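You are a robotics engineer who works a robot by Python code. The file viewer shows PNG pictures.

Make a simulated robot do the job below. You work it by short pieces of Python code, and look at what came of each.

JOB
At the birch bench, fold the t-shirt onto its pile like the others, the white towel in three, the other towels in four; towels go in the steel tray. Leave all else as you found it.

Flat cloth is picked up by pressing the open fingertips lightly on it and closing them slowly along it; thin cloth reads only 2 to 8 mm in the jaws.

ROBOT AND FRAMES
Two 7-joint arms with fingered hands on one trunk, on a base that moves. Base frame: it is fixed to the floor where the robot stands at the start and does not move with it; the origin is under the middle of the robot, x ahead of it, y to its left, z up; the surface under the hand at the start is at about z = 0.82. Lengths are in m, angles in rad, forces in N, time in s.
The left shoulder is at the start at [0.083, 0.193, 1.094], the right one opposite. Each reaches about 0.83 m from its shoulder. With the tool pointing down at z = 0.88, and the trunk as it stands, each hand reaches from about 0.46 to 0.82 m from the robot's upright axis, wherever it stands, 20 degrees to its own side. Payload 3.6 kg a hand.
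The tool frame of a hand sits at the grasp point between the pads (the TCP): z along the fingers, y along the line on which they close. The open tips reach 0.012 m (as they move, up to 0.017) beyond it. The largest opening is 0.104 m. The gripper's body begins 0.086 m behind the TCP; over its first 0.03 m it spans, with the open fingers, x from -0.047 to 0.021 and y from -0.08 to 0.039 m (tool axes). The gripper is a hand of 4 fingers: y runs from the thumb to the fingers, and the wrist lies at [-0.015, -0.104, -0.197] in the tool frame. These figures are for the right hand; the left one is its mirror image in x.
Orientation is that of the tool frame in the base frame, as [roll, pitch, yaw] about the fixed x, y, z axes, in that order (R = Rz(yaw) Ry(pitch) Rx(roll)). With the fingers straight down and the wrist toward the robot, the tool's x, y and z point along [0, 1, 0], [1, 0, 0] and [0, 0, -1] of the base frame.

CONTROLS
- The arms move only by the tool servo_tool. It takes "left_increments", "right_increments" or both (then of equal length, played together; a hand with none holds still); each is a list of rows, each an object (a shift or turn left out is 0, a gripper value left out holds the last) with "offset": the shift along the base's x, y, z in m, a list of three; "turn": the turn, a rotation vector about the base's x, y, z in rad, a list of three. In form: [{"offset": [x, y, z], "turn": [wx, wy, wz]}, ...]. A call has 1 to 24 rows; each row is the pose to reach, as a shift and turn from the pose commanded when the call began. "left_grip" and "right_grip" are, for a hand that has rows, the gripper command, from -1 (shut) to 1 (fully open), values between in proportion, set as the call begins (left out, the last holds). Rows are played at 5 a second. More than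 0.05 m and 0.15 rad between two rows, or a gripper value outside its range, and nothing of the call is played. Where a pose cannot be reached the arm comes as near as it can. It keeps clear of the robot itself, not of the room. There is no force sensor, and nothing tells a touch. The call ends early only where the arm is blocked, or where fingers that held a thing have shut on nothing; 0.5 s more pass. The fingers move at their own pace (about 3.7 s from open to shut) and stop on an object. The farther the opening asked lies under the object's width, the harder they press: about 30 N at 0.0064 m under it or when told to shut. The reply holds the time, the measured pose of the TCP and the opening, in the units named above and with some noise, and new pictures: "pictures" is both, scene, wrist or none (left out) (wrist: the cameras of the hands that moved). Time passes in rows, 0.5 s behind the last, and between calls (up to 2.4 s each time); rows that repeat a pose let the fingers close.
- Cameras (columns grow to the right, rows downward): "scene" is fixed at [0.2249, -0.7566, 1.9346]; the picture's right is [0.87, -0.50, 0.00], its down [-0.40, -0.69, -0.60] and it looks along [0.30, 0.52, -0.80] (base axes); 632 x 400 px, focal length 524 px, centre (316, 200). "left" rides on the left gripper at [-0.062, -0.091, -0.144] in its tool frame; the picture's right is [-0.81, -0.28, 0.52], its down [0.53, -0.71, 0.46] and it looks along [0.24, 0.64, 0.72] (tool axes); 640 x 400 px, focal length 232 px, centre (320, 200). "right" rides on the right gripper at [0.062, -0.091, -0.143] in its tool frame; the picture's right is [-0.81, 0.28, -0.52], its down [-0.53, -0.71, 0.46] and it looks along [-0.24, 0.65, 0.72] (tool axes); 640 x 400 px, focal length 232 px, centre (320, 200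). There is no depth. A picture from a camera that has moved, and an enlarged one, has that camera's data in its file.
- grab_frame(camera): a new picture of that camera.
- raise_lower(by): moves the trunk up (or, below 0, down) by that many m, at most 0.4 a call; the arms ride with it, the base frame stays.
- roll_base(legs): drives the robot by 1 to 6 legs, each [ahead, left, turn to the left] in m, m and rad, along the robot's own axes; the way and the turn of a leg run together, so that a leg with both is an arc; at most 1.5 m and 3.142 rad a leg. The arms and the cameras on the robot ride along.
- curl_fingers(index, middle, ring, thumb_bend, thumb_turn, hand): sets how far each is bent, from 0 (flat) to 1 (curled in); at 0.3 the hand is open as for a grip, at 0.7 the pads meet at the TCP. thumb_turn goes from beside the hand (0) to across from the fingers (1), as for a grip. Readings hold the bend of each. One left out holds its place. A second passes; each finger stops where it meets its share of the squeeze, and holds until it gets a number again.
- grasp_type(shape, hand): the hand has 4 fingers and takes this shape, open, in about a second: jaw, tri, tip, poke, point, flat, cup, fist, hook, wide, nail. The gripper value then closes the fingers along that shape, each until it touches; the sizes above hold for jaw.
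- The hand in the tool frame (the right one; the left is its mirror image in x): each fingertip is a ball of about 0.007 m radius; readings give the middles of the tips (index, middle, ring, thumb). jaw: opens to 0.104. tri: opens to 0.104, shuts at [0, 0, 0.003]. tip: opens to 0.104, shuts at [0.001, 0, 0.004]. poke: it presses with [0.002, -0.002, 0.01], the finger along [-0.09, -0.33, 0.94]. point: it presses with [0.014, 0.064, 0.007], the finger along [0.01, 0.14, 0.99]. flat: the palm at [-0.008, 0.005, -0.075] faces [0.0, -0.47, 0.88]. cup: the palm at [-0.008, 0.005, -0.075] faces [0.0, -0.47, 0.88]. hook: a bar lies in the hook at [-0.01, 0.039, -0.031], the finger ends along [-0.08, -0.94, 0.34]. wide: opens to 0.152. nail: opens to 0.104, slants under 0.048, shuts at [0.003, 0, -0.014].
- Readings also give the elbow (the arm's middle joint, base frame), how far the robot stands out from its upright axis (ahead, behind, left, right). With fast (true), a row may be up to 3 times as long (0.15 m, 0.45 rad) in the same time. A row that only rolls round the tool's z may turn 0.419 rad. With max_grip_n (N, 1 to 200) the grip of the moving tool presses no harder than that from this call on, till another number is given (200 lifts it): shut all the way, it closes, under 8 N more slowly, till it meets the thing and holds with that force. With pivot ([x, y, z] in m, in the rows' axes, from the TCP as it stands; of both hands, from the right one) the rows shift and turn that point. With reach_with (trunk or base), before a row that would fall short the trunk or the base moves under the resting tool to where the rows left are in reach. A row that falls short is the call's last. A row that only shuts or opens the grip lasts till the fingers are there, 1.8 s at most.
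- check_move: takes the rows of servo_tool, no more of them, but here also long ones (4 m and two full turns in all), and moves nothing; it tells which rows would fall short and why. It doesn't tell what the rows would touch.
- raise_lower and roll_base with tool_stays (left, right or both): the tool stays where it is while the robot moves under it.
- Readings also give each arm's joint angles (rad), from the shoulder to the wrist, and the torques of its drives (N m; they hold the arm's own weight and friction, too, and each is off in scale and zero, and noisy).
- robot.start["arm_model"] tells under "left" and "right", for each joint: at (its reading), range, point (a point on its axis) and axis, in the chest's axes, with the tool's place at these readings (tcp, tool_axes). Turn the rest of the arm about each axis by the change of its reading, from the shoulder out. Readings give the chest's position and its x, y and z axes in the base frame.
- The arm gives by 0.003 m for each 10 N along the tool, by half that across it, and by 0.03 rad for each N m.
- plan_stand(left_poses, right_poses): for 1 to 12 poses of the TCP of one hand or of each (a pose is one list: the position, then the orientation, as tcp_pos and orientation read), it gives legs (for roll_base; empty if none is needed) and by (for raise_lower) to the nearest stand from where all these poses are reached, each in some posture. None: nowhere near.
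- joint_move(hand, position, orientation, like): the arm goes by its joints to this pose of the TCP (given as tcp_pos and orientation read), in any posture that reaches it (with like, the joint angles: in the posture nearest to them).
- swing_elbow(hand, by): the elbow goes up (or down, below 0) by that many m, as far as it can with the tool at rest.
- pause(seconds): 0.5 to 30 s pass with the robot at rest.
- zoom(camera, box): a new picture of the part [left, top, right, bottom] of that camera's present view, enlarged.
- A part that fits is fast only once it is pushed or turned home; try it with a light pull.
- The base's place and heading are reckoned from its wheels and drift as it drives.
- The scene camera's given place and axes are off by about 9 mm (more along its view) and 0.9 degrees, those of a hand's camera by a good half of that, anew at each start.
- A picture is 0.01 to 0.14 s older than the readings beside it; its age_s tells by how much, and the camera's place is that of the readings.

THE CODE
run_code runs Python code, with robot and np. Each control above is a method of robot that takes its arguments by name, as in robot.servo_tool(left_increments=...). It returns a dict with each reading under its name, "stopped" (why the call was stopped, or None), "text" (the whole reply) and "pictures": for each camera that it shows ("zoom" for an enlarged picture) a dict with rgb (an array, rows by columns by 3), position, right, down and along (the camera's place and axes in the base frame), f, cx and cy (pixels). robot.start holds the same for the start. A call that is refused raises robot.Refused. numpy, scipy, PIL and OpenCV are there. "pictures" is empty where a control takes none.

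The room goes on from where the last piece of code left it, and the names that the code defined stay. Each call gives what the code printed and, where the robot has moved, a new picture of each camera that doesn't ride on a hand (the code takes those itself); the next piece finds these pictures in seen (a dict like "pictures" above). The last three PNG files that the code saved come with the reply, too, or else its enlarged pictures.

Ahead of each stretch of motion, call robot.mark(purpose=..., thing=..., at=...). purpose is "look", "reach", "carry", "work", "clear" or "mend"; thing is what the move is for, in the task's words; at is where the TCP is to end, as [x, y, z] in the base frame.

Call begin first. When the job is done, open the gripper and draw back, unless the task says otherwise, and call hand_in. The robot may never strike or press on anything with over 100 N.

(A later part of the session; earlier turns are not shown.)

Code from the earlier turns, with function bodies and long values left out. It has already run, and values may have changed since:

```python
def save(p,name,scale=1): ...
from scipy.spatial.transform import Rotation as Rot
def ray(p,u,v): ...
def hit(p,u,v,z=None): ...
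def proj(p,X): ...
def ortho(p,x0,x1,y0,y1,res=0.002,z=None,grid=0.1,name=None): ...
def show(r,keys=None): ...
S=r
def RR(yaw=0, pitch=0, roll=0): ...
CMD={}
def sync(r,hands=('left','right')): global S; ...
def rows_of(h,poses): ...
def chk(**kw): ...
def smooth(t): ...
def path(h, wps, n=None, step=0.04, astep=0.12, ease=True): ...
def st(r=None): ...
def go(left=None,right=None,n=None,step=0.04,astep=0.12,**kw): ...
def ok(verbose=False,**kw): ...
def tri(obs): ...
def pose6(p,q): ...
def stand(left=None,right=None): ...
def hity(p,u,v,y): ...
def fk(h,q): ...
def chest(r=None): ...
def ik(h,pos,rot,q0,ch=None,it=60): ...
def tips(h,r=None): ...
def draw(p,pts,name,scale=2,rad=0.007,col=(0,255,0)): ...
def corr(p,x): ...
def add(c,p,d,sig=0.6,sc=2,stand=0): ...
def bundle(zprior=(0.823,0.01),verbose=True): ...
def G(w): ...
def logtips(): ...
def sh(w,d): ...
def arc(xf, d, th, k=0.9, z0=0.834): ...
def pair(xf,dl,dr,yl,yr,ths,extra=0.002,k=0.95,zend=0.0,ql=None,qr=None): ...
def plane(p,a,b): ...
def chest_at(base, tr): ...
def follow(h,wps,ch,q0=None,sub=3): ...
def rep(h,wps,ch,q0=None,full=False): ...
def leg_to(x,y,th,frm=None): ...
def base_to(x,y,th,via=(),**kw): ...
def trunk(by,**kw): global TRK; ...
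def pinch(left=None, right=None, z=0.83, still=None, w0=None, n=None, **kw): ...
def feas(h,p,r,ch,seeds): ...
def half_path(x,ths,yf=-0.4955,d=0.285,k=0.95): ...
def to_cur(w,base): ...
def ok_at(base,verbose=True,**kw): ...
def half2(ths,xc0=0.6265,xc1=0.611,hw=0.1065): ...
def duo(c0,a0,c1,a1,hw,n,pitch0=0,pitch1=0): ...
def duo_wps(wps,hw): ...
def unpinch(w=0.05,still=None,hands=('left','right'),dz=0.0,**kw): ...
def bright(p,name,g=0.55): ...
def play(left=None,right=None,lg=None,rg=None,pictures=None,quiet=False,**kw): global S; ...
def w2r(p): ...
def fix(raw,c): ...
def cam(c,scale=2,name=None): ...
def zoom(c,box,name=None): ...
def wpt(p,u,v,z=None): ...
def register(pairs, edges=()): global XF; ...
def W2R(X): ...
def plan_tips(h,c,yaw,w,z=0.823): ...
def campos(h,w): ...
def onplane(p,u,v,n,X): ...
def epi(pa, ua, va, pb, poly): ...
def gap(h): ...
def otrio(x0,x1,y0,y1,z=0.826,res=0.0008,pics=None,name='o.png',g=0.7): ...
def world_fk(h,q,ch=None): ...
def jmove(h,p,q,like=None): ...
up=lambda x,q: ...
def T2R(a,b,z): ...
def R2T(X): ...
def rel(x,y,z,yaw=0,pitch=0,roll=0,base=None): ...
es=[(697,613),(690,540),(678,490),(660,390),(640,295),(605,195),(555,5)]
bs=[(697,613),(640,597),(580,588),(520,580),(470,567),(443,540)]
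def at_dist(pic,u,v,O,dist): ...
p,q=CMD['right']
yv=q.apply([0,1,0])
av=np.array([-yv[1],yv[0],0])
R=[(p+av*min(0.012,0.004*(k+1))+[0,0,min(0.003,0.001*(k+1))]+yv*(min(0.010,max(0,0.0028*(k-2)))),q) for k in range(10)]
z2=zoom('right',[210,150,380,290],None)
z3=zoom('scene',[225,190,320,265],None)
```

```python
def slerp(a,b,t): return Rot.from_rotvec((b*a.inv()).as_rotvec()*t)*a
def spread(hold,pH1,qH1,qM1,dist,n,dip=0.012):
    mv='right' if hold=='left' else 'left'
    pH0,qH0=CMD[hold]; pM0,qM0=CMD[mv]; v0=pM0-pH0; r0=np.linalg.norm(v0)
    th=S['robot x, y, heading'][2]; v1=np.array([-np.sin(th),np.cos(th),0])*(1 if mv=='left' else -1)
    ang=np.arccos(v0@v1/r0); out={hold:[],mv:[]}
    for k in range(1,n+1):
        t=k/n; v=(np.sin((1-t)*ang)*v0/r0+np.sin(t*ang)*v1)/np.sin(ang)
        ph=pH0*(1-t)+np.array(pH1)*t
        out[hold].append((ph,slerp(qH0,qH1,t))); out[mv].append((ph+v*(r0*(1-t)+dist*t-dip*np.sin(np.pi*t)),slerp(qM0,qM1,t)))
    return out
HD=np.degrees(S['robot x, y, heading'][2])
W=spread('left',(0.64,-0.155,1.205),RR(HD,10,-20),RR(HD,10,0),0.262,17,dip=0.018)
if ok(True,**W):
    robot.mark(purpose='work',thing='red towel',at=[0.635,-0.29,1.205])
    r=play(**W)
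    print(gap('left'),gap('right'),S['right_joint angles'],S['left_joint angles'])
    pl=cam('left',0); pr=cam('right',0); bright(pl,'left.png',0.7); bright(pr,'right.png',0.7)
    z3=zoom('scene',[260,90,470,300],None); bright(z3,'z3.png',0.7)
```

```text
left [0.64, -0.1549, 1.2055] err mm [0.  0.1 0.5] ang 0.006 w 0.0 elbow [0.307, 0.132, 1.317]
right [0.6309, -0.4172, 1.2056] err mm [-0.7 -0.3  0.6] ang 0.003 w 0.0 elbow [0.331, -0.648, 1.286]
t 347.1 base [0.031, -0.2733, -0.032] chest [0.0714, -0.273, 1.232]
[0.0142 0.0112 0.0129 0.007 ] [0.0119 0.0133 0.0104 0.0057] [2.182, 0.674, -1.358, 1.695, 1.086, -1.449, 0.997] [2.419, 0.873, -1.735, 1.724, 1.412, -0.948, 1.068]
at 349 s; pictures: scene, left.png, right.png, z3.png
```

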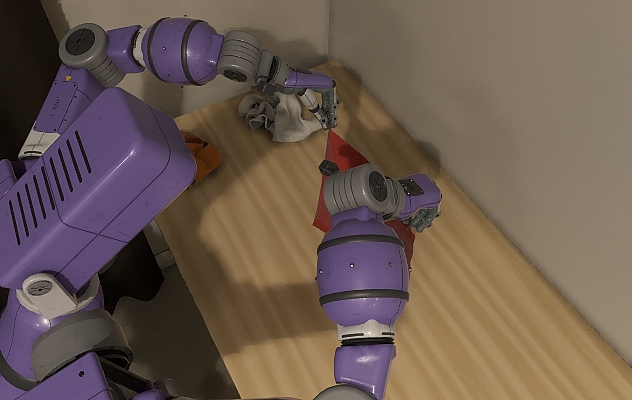

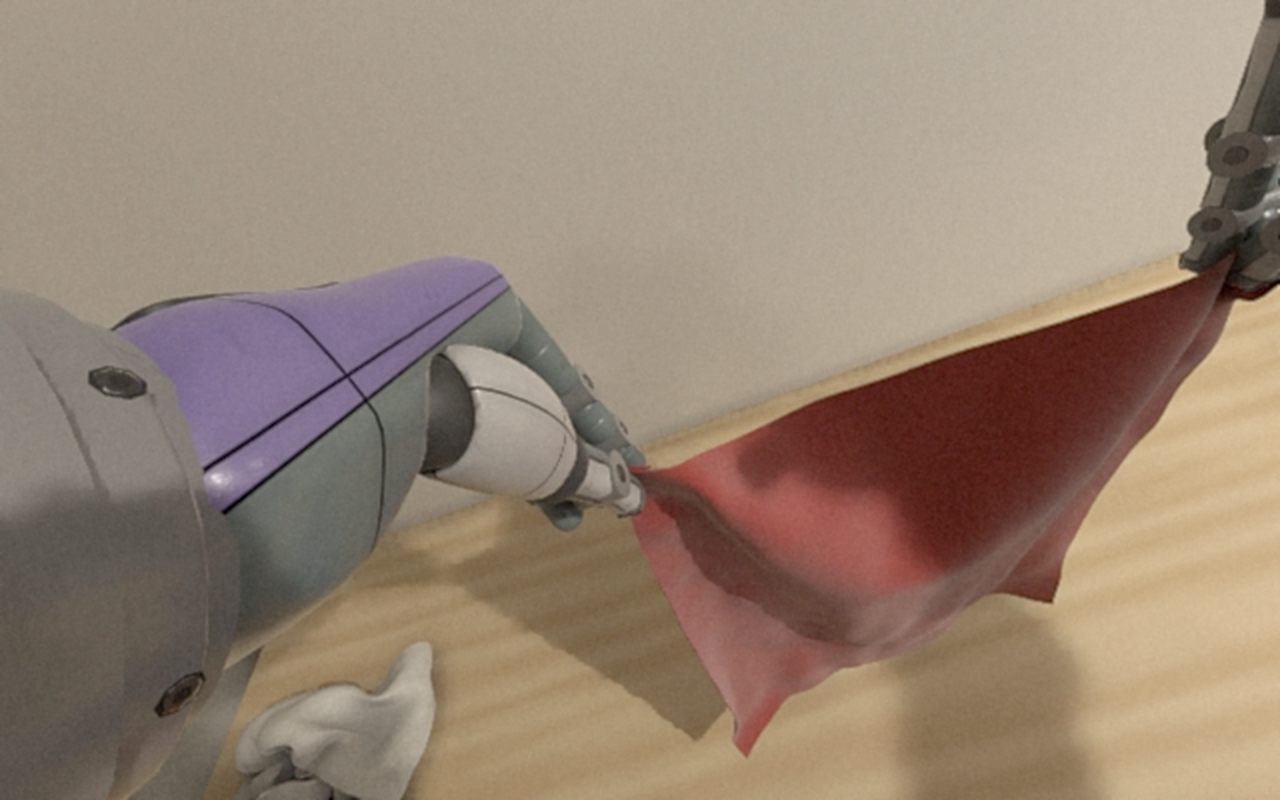

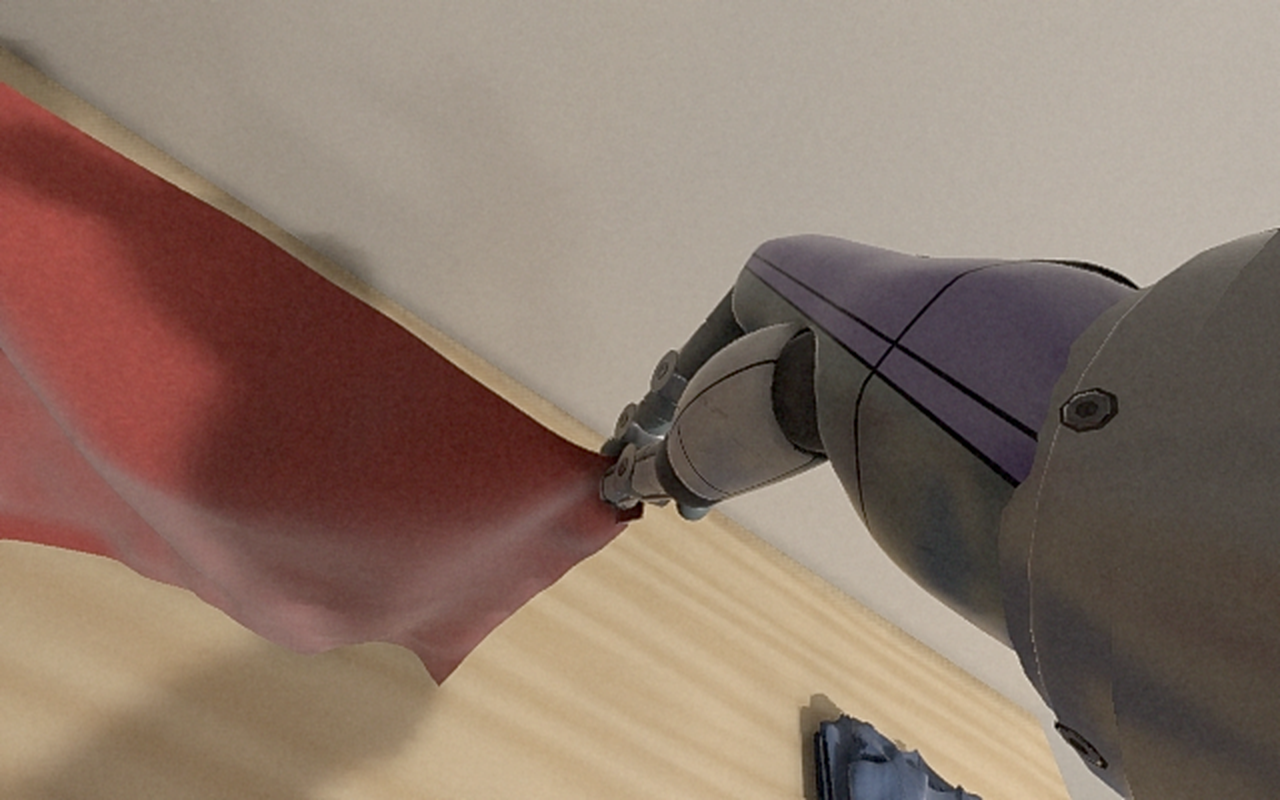

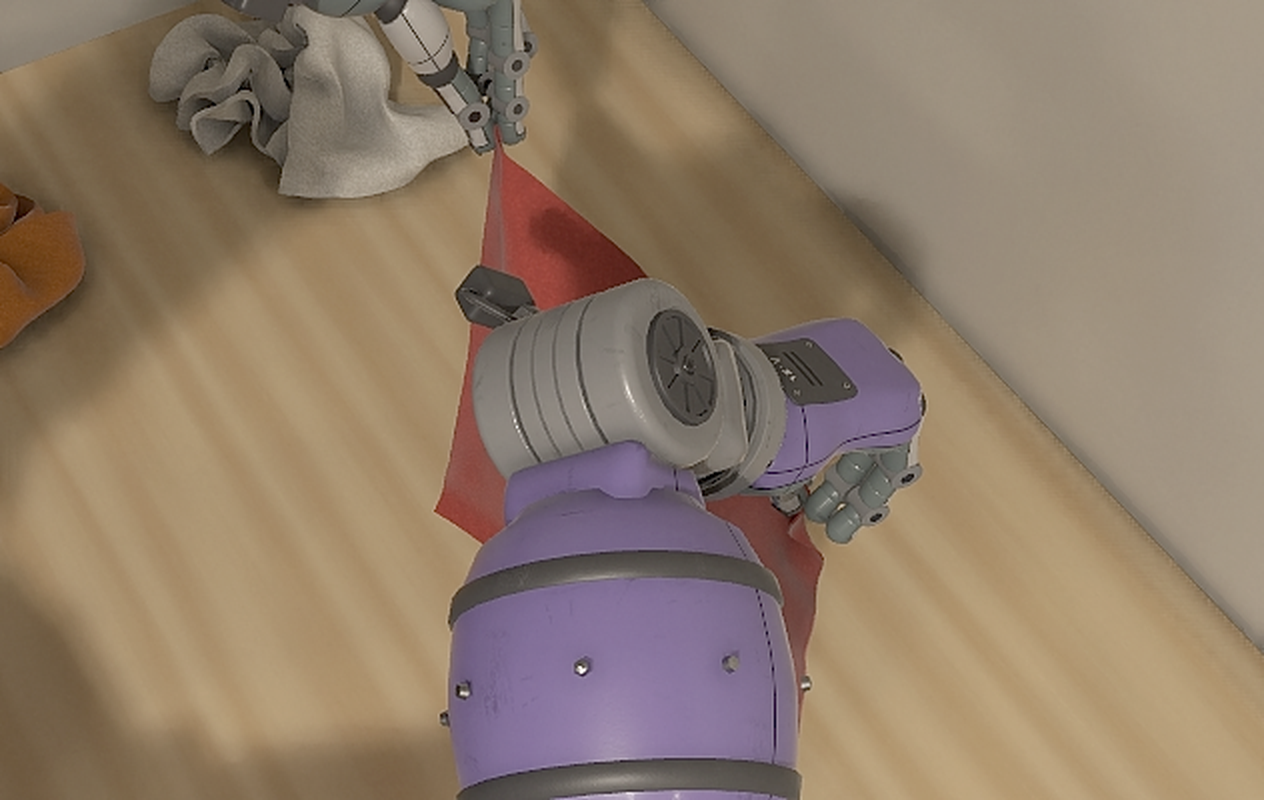

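```python
BL,e=tri([(pl,748/2,756/2),(z3,435/2,511/2)]); print('BL',BL,e,np.linalg.norm(BL-CMD['left'][0]))
BR,e=tri([(pl,1052/2,602/2),(pr,440/2,686/2)]); print('BR',BR,e,np.linalg.norm(BR-CMD['right'][0]), np.linalg.norm(BL-BR))
topS=[(503,148),(540,180),(580,212),(620,248),(645,277)]
for u,v in[(680,464),(740,437),(800,410),(880,380)]: print('top',epi(pl,u,v,z3,topS))
for u,v in[(680,464),(740,437),(800,410),(880,380),(960,354),(1060,322),(1160,290),(1225,258)]: print(np.round(onplane(pl,u/2,v/2,[1,-0.034,0],CMD['left'][0]),3))
```

```text
BL [ 0.6084 -0.1571  0.8926] [array([0.1, 0.6]), array([ 0.5, -0.2])] 0.3140011624182307
BR [ 0.6269 -0.4477  0.8692] [array([-0.1, -0.1]), array([-0.1,  0.1])] 0.3372456639953117 0.29212697581702374
top (array([ 0.6797, -0.1825,  1.1546]), 0.1)
top (array([ 0.6875, -0.2195,  1.1478]), 0.3)
top (array([ 0.675, -0.249,  1.164]), 4.6)
top (array([ 0.6488, -0.2724,  1.1923]), 21.9)
[ 0.639 -0.178  1.201]
[ 0.638 -0.203  1.204]
[ 0.637 -0.229  1.206]
[ 0.636 -0.262  1.207]
[ 0.635 -0.296  1.204]
[ 0.634 -0.34   1.201]
[ 0.632 -0.385  1.198]
[ 0.631 -0.412  1.203]
at 349 s; pictures: none, as the robot has not moved
```

```python
def two(xc,yc,z,D,dz=0.0,pl_=0,rl=0,rr=0):
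    th=np.radians(HD); v=np.array([-np.sin(th),np.cos(th),0])*np.sqrt(D*D-dz*dz)/2; c=np.array([xc,yc,z])
    return (c+v+[0,0,dz/2],RR(HD,pl_,rl)),(c-v-[0,0,dz/2],RR(HD,pl_,rr))
W=[two(0.645,-0.287,1.165,0.272,-0.018,5,-18),two(0.622,-0.286,1.135,0.273,-0.018,0,-15),two(0.425,-0.28,0.98,0.274,-0.018,0,-12)]
L=path('left',[w[0] for w in W],13);R=path('right',[w[1] for w in W],13)
if ok(True,left=L,right=R):
    r=play(left=L,right=R)
    print(gap('left'),gap('right'))
    pl=cam('left',0); pr=cam('right',0); bright(pl,'left.png',0.7); bright(pr,'right.png',0.7)
    zs=zoom('scene',[210,190,420,370],None); bright(zs,'z3.png',0.7)
```

```text
left hand would fall short: row 13 (row 13: joint 4 at its end (1 is at the shoulder); short by 0.008 m and 0.0 rad; the last pose is in reach with the trunk moved by 0.05 m; with reach_with the robot looks for a place from which the rows are in reach)
at 350 s; pictures: scene
```

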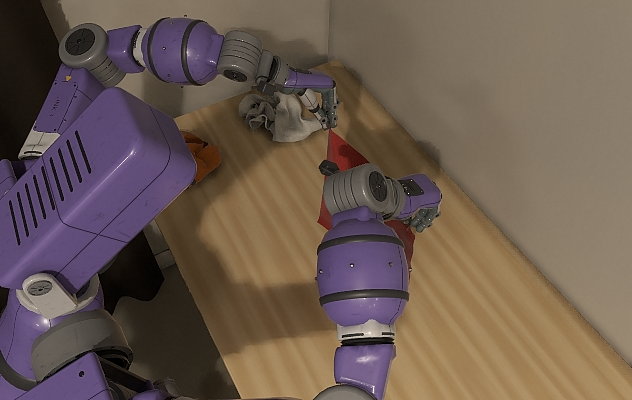

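```python
W=[two(0.648,-0.287,1.165,0.272,-0.018,5,-18),two(0.627,-0.286,1.135,0.273,-0.018,0,-15),two(0.432,-0.28,0.98,0.274,-0.018,-10,-12)]
L=path('left',[w[0] for w in W],13);R=path('right',[w[1] for w in W],13)
if ok(True,left=L,right=R):
    r=play(left=L,right=R)
    print(gap('left'),gap('right'))
    pl=cam('left',0); pr=cam('right',0); bright(pl,'left.png',0.7); bright(pr,'right.png',0.7)
    zs=zoom('scene',[210,190,420,370],None); bright(zs,'z3.png',0.7)
```

```text
left [0.4355, -0.1431, 0.9714] err mm [-0.9  0.3  0.4] ang 0.004 w 0.0 elbow [0.271, 0.179, 1.246]
right [0.4268, -0.417, 0.9889] err mm [-0.8 -0.4 -0.1] ang 0.003 w 0.0 elbow [0.281, -0.709, 1.203]
t 352.6 base [0.031, -0.2733, -0.032] chest [0.0721, -0.2729, 1.2297]
[0.0142 0.0112 0.0129 0.007 ] [0.0119 0.0134 0.0105 0.0046]
at 353 s; pictures: scene, left.png, right.png, z3.png
```

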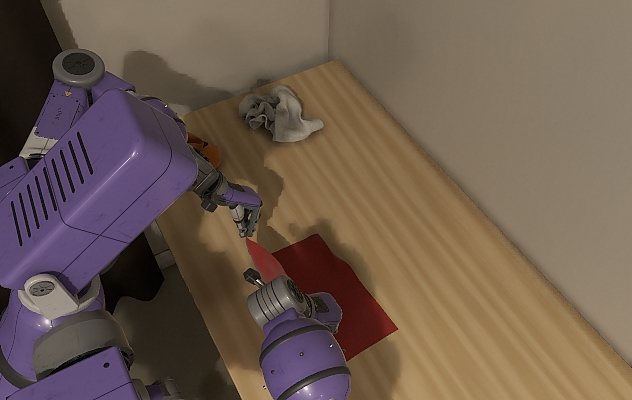

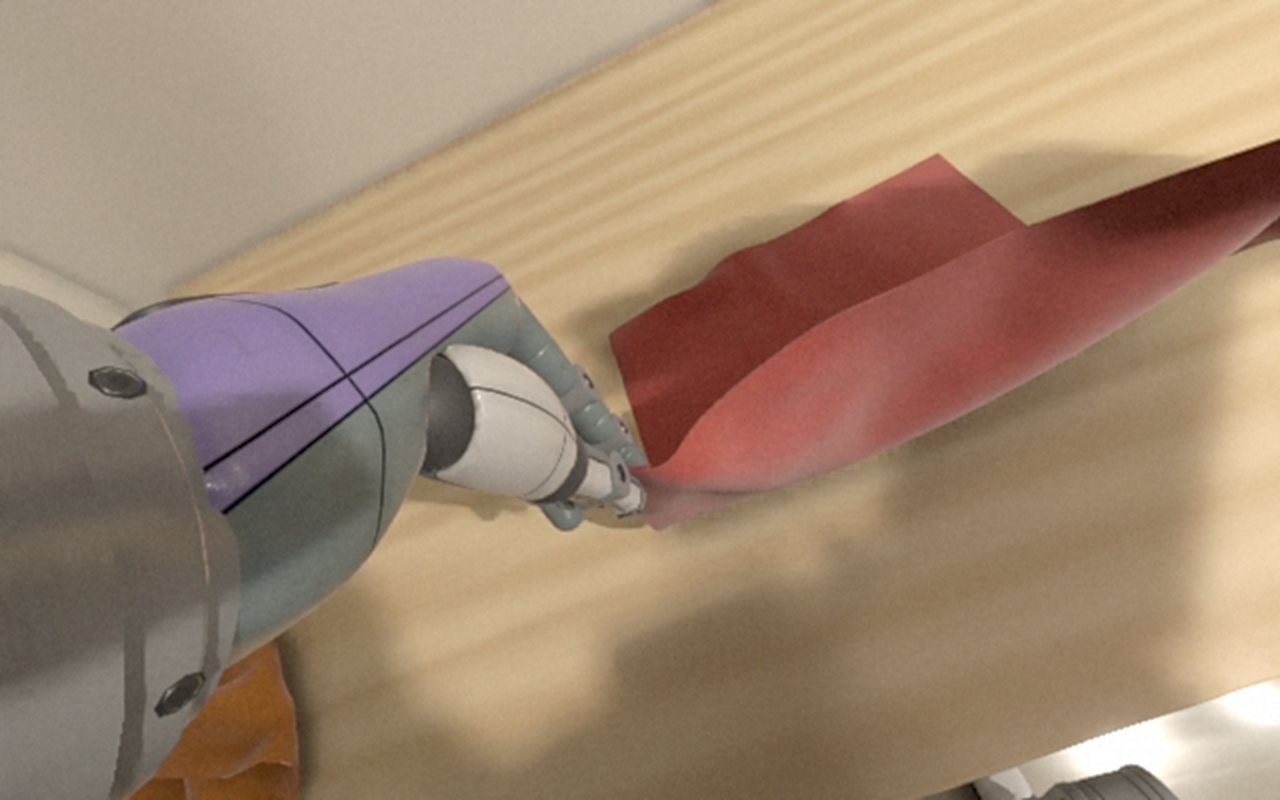

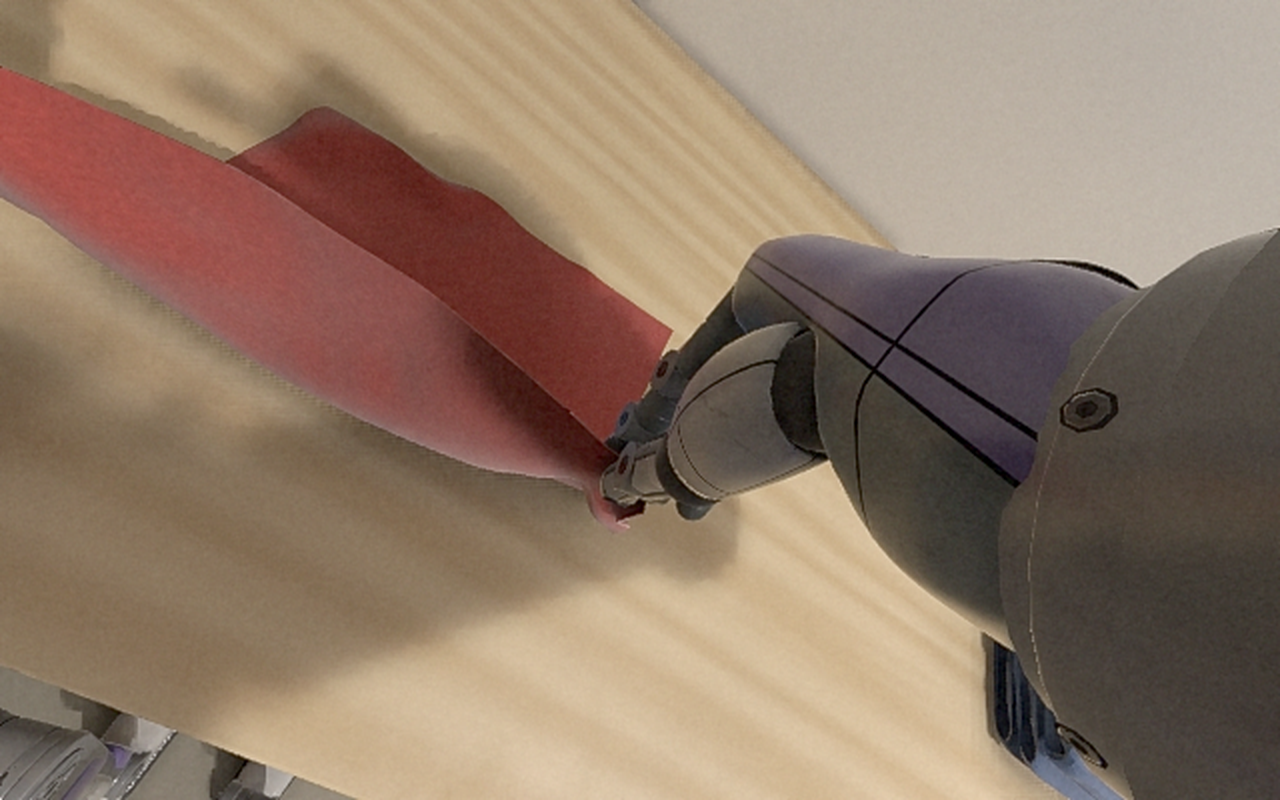

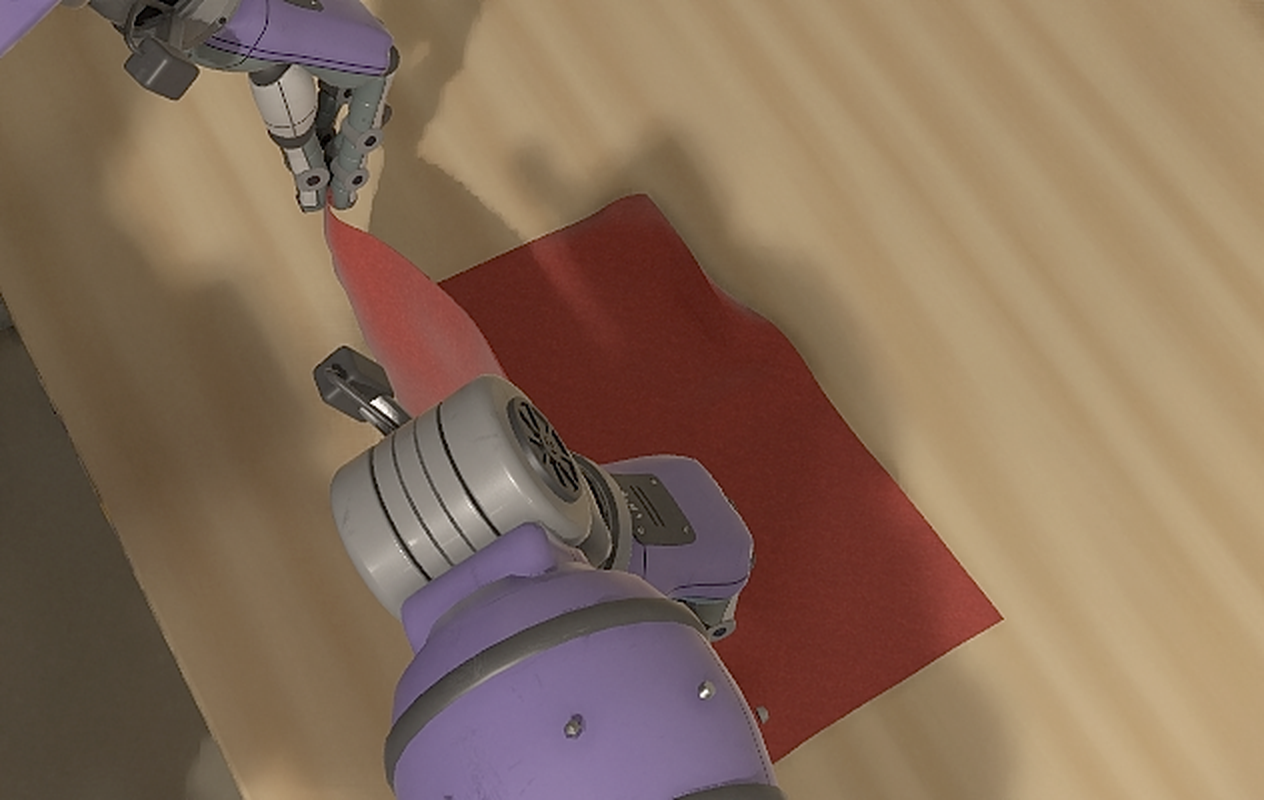

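```python
print(tri([(pl,610/2,337/2),(pr,325/2,107/2),(zs,645/2,195/2)]))
print(tri([(pl,938/2,154/2),(pr,672/2,331/2),(zs,1003/2,618/2)]))
for p,u,v in [(pl,610,337),(pr,325,107),(zs,645,195),(pl,938,154),(pr,672,331),(zs,1003,618)]: print(hit(p,u/2,v/2,0.825).round(4))
save(pl,'a.png',2); save(pr,'b.png',2); save(zs,'c.png',2)
```

```text
(array([ 0.6269, -0.1478,  0.8187]), [array([-1.4, -0.8]), array([0.2, 0.3]), array([-0.7,  2.1])])
(array([ 0.6405, -0.4636,  0.8194]), [array([-2.5, -1.1]), array([ 0.7, -1.3]), array([-3.5,  5.8])])
[ 0.6188 -0.15    0.825 ]
[ 0.622  -0.1515  0.825 ]
[ 0.6268 -0.1493  0.825 ]
[ 0.6312 -0.4596  0.825 ]
[ 0.6322 -0.4614  0.825 ]
[ 0.6452 -0.462   0.825 ]
at 353 s; pictures: a.png, b.png, c.png
```

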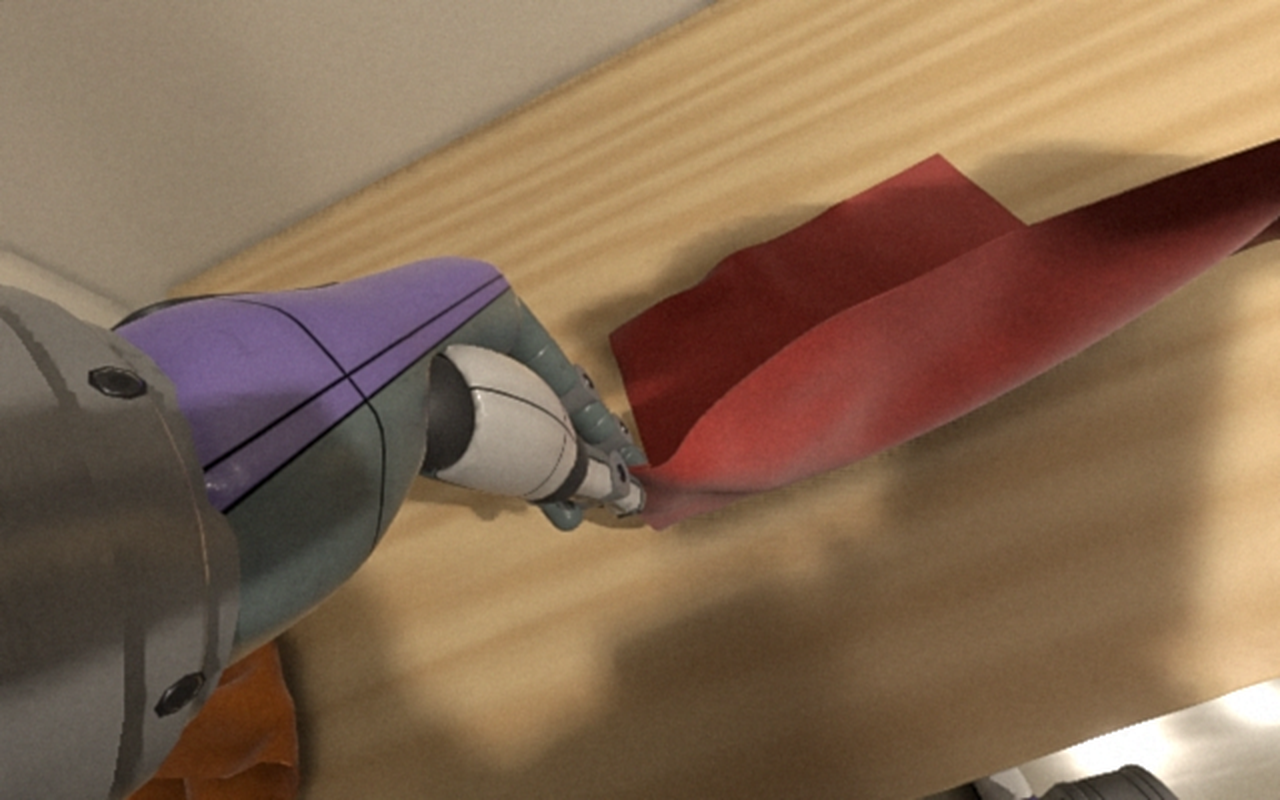

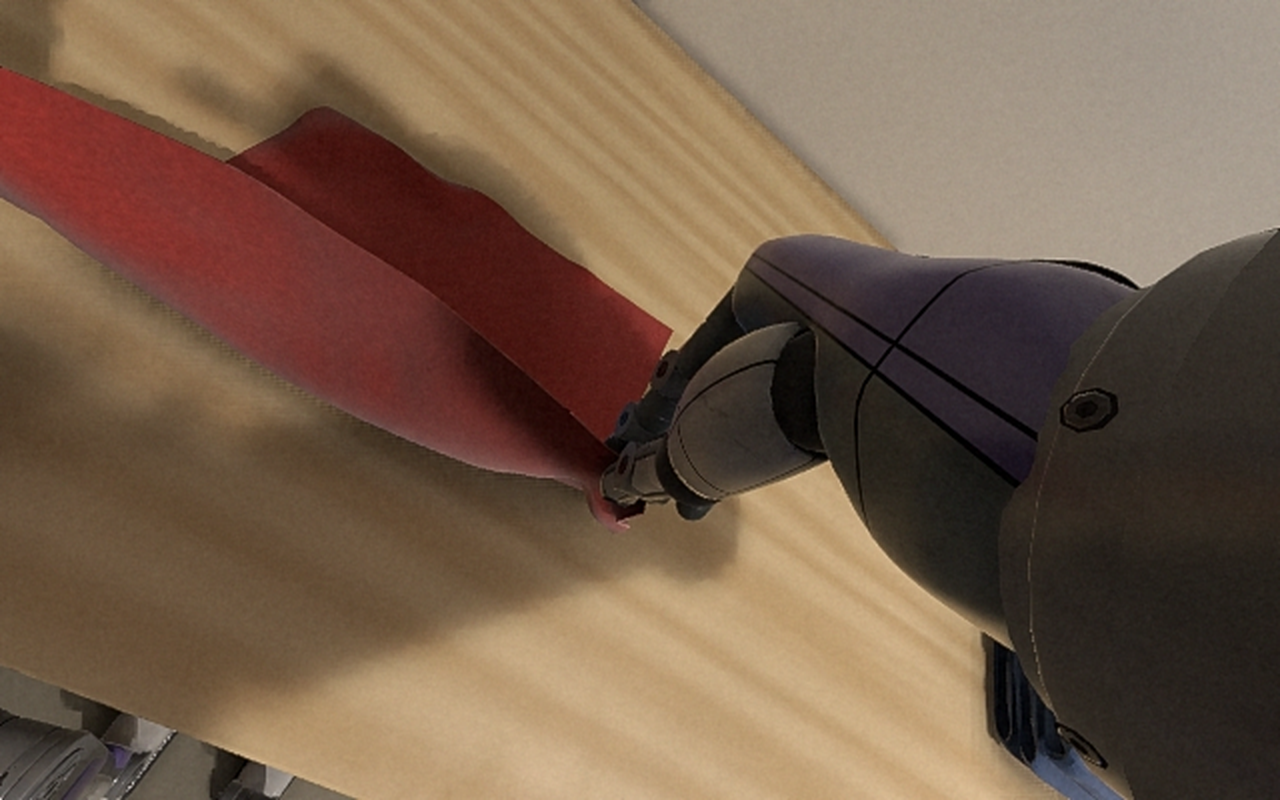

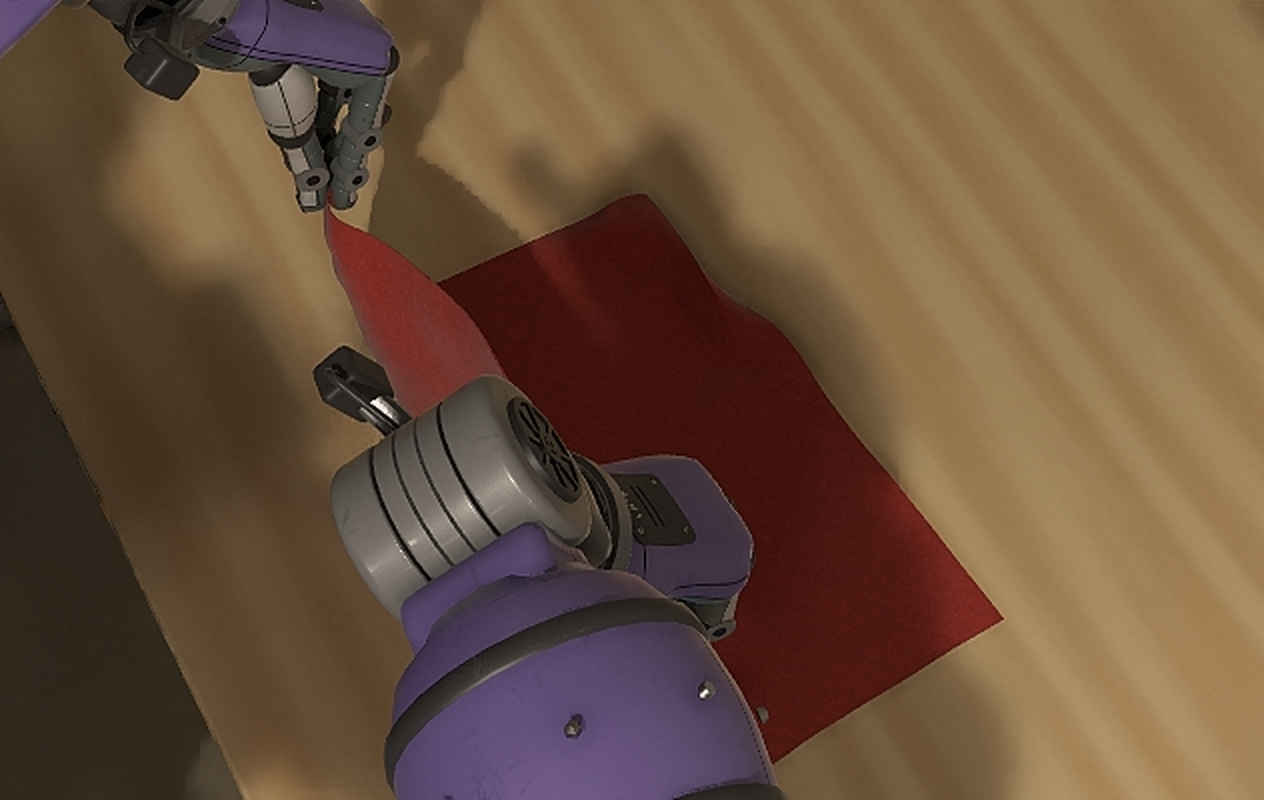

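```python
zs2=zoom('scene',[130,100,420,284],'c.png')
otrio(0.35,0.72,-0.55,-0.05,0.824,0.0008,pics=[pl,pr,zs,zs2])
for p,u,v in [(zs,440,282),(zs,775,763),(pl,1027,225),(pr,226,161),(pl,648,465),(pr,655,378)]: print(hit(p,u/2,v/2,0.825).round(4))
print(tips('left').round(3),tips('right').round(3))
```

```text
[ 0.4987 -0.1387  0.825 ]
[ 0.505  -0.4632  0.825 ]
[ 0.5345 -0.4576  0.825 ]
[ 0.5408 -0.1434  0.825 ]
[ 0.4979 -0.1365  0.825 ]
[ 0.5787 -0.4637  0.825 ]
[[ 0.443 -0.147  0.966]
 [ 0.438 -0.133  0.967]
 [ 0.434 -0.116  0.966]
 [ 0.431 -0.141  0.968]] [[ 0.431 -0.41   0.984]
 [ 0.425 -0.428  0.984]
 [ 0.426 -0.444  0.989]
 [ 0.421 -0.415  0.986]]
at 353 s; pictures: c.png, o.png
```

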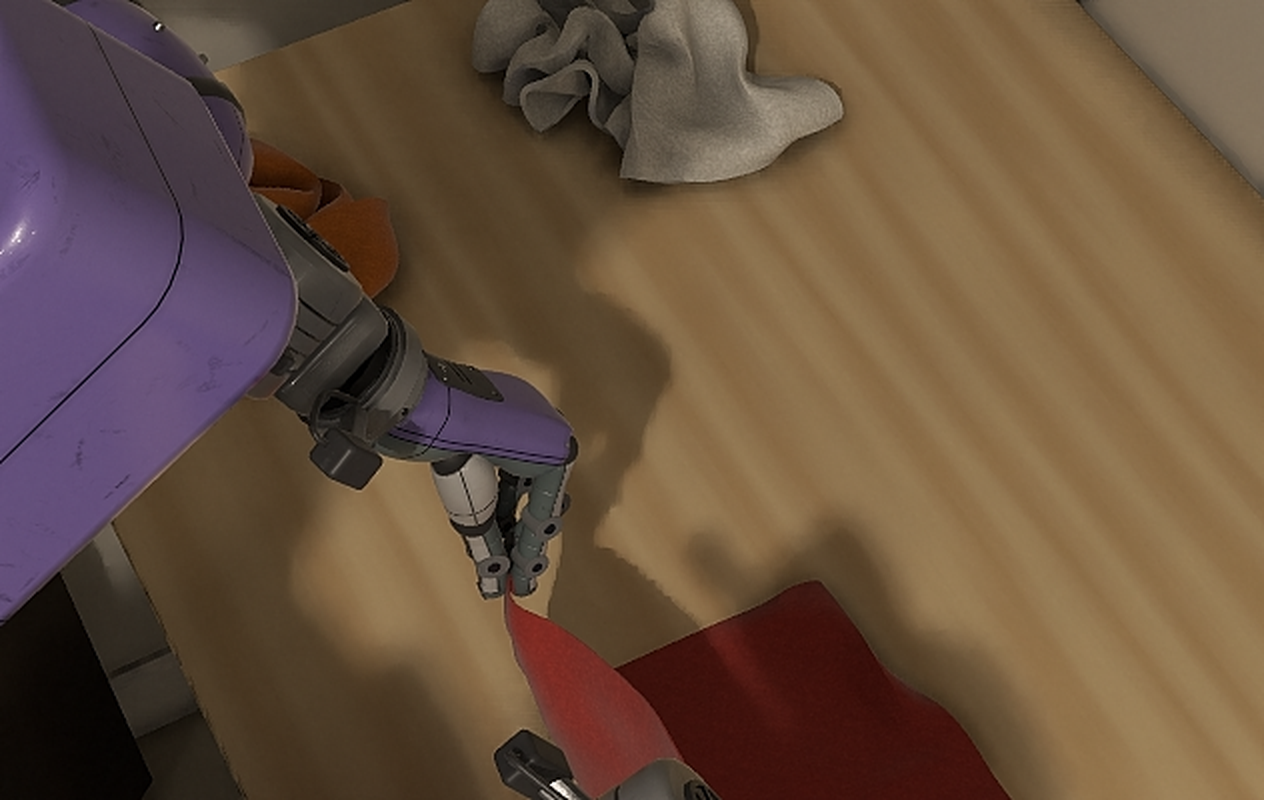

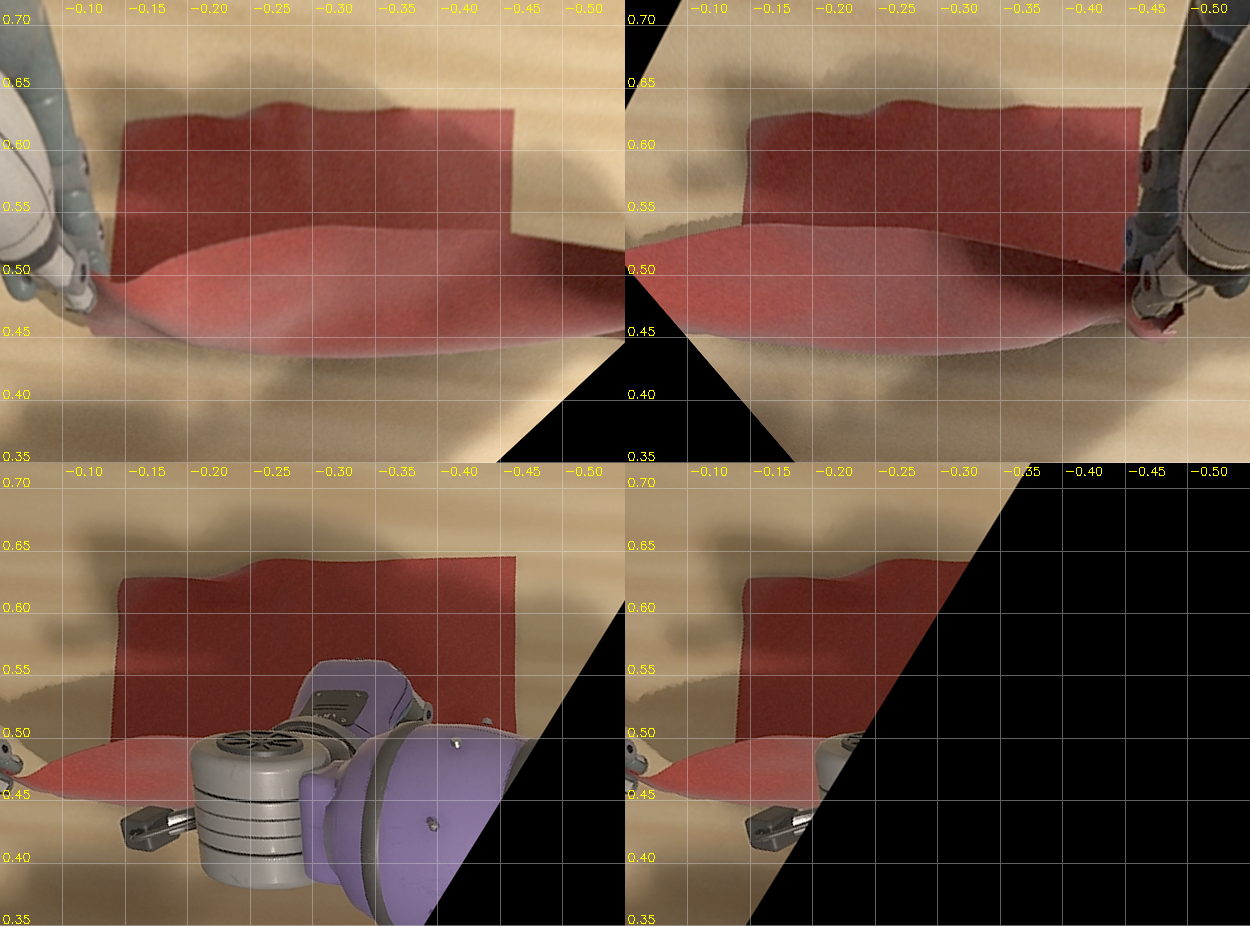

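```python
pL0,qL0=CMD['left'];pR0,qR0=CMD['right']
pL1=np.array([0.589,-0.160,0.846]);pR1=np.array([0.612,-0.438,0.846])
xf=0.452;A=[];B=[]
n=9
for k in range(1,n+1):
    t=k/n; th=np.radians(92+88*t)
    out=[]
    for p0,p1 in((pL0,pL1),(pR0,pR1)):
        d=-(p1[0]-xf); x,z=arc(xf,d,th,0.98); z+=0.012*t
        x0,z0_=arc(xf,d,np.radians(92),0.98)
        w=(1-t)**2
        out.append(np.array([x+(p0[0]-x0)*w,p0[1]+(p1[1]-p0[1])*min(1,1.4*t),z+(p0[2]-z0_)*w]))
    A.append((out[0],slerp(qL0,RR(0),t)));B.append((out[1],slerp(qR0,RR(0),t)))
    print(out[0].round(3),out[1].round(3),np.linalg.norm(out[0]-out[1]).round(4),np.hypot(out[0][0]-xf,out[0][2]-0.83).round(3),np.hypot(out[1][0]-xf,out[1][2]-0.83).round(3))
if ok(True,left=A,right=B):
    robot.mark(purpose='work',thing='red towel',at=[float(x) for x in pR1])
    play(A,B)
    pl=cam('left',2,'a.png');pr=cam('right',2,'b.png');zs=zoom('scene',[220,180,470,338])
    otrio(0.38,0.72,-0.55,-0.05,0.828,0.0008,pics=[pl,pr,zs])
```

```text
[ 0.462 -0.146  0.964] [ 0.459 -0.42   0.981] 0.2746 0.134 0.152
[ 0.485 -0.149  0.954] [ 0.487 -0.423  0.97 ] 0.2752 0.128 0.145
[ 0.506 -0.151  0.942] [ 0.512 -0.427  0.958] 0.276 0.124 0.141
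[ 0.524 -0.154  0.93 ] [ 0.534 -0.43   0.944] 0.2767 0.123 0.14
[ 0.541 -0.156  0.917] [ 0.554 -0.433  0.928] 0.2775 0.124 0.142
[ 0.556 -0.159  0.902] [ 0.573 -0.437  0.912] 0.2784 0.126 0.146
[ 0.57  -0.16   0.886] [ 0.589 -0.438  0.893] 0.2788 0.13 0.151
[ 0.582 -0.16   0.867] [ 0.603 -0.438  0.871] 0.2789 0.135 0.157
[ 0.589 -0.16   0.846] [ 0.612 -0.438  0.846] 0.2789 0.138 0.161
left [0.5888, -0.1601, 0.847] err mm [-0.2 -0.1  1. ] ang 0.005 w 0.0 elbow [0.365, 0.078, 1.187]
right [0.6117, -0.4381, 0.8459] err mm [-0.3 -0.1 -0.1] ang 0.005 w 0.0 elbow [0.317, -0.653, 1.13]
t 355.4 base [0.031, -0.2733, -0.032] chest [0.0721, -0.273, 1.2299]
at 356 s; pictures: scene, a.png, b.png, o.png
```

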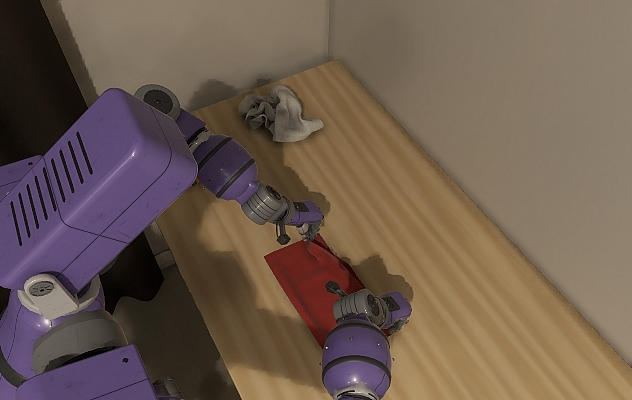

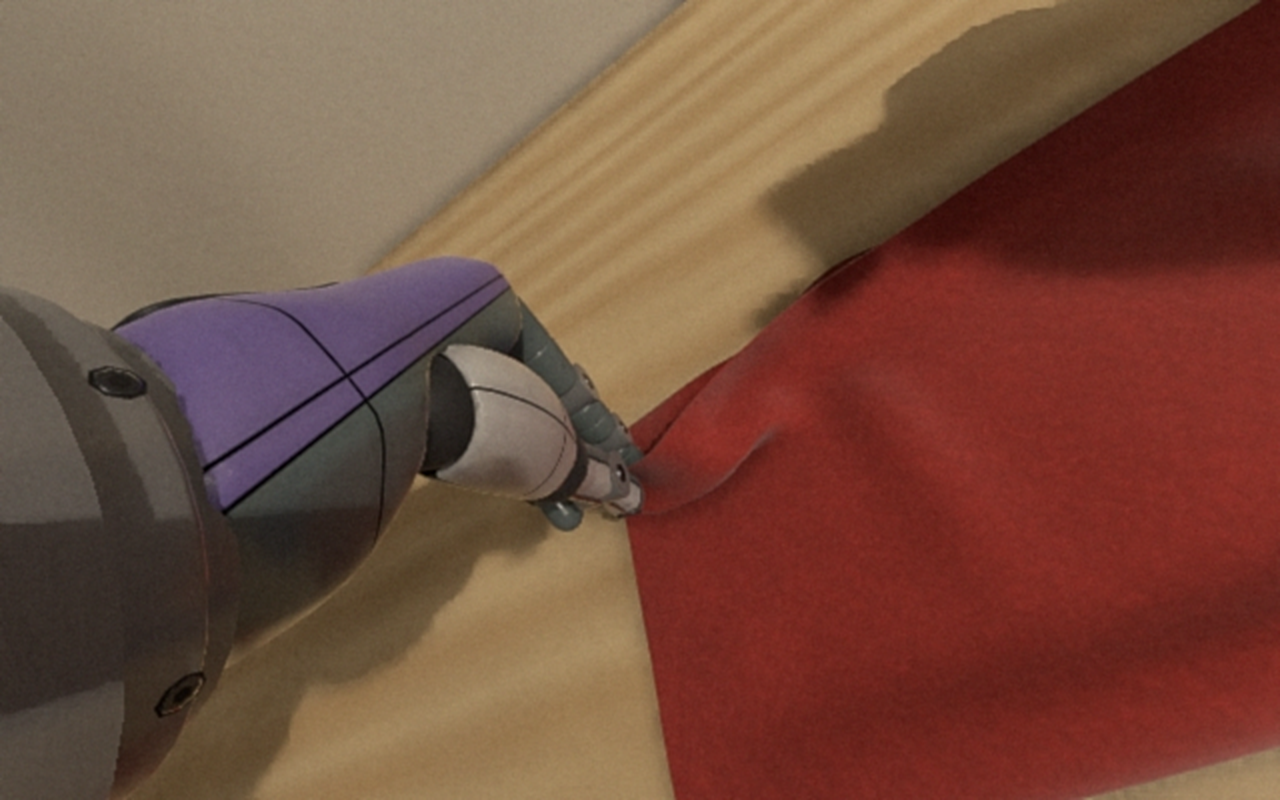

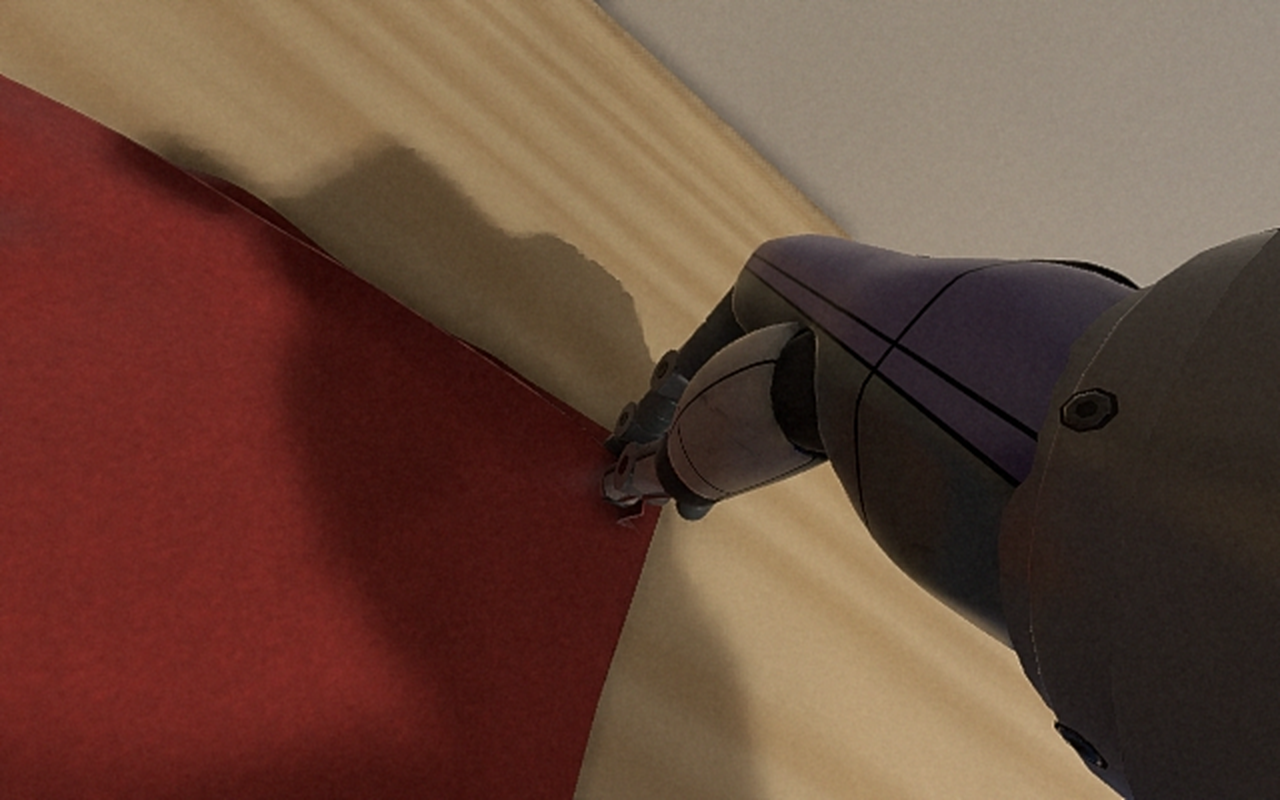

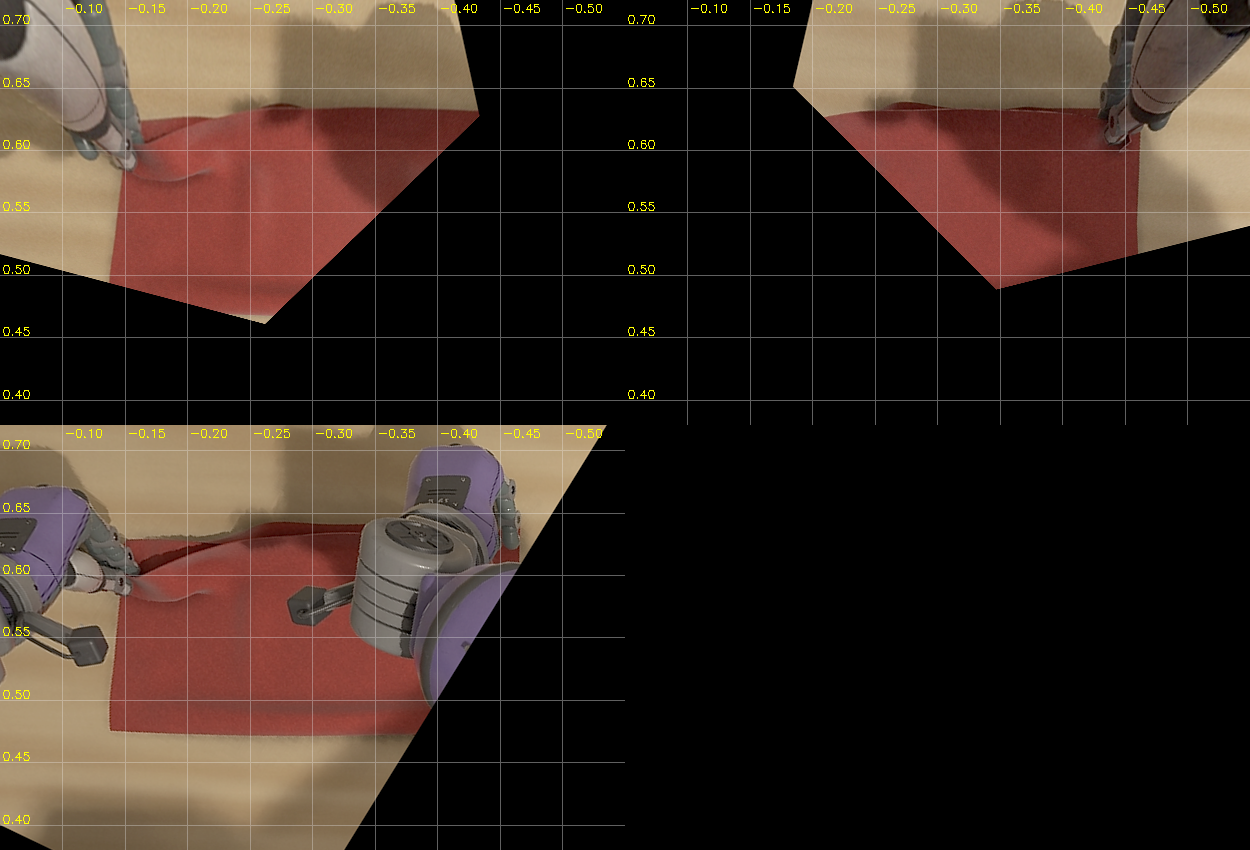

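```python
pL0,qL0=CMD['left'];pR0,qR0=CMD['right']
s=[.003,.006,.014,.026,.04,.054,.066,.072,.074]
zz=[.844,.842,.841,.841,.841,.841,.843,.852,.872]
A=[(np.array([pL0[0]+a,pL0[1]+0.1*a,z]),qL0) for a,z in zip(s,zz)]
B=[(np.array([pR0[0]+a*0.85,pR0[1]-0.1*a,z]),qR0) for a,z in zip(s,zz)]
def ext(seq,p1,q1,n,lift=0.0):
    p0,q0=seq[-1]; p1=np.array(p1,float)
    for k in range(1,n+1):
        t=k/n; e=1-(1-t)**2
        p=p0*(1-t)+p1*t; p[2]=p0[2]*(1-e)+p1[2]*e
        seq.append((p,slerp(q0,q1,t)))
    return seq
ext(A,(0.56,-0.20,0.96),RR(-42),6); ext(B,(0.625,-0.40,0.96),RR(42),6)
if ok(True,left=A,right=B):
    robot.mark(purpose='clear',thing='red towel',at=[0.625,-0.40,0.96])
    play(A,B,lg=G(0.045),rg=G(0.045))
    pl=cam('left',2,'a.png');pr=cam('right',2,'b.png');zs=zoom('scene',[220,180,470,338])
    otrio(0.40,0.72,-0.55,-0.05,0.828,0.0008,pics=[pl,pr,zs])
```

```text
left [0.5591, -0.2, 0.9608] err mm [-0.9  0.   0.8] ang 0.006 w 0.0445 elbow [0.345, 0.105, 1.269]
right [0.6244, -0.3999, 0.9606] err mm [-0.6  0.1  0.6] ang 0.005 w 0.042 elbow [0.329, -0.658, 1.188]
t 359.1 base [0.031, -0.2733, -0.032] chest [0.072, -0.2729, 1.2301]
at 359 s; pictures: scene, a.png, b.png, o.png
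```

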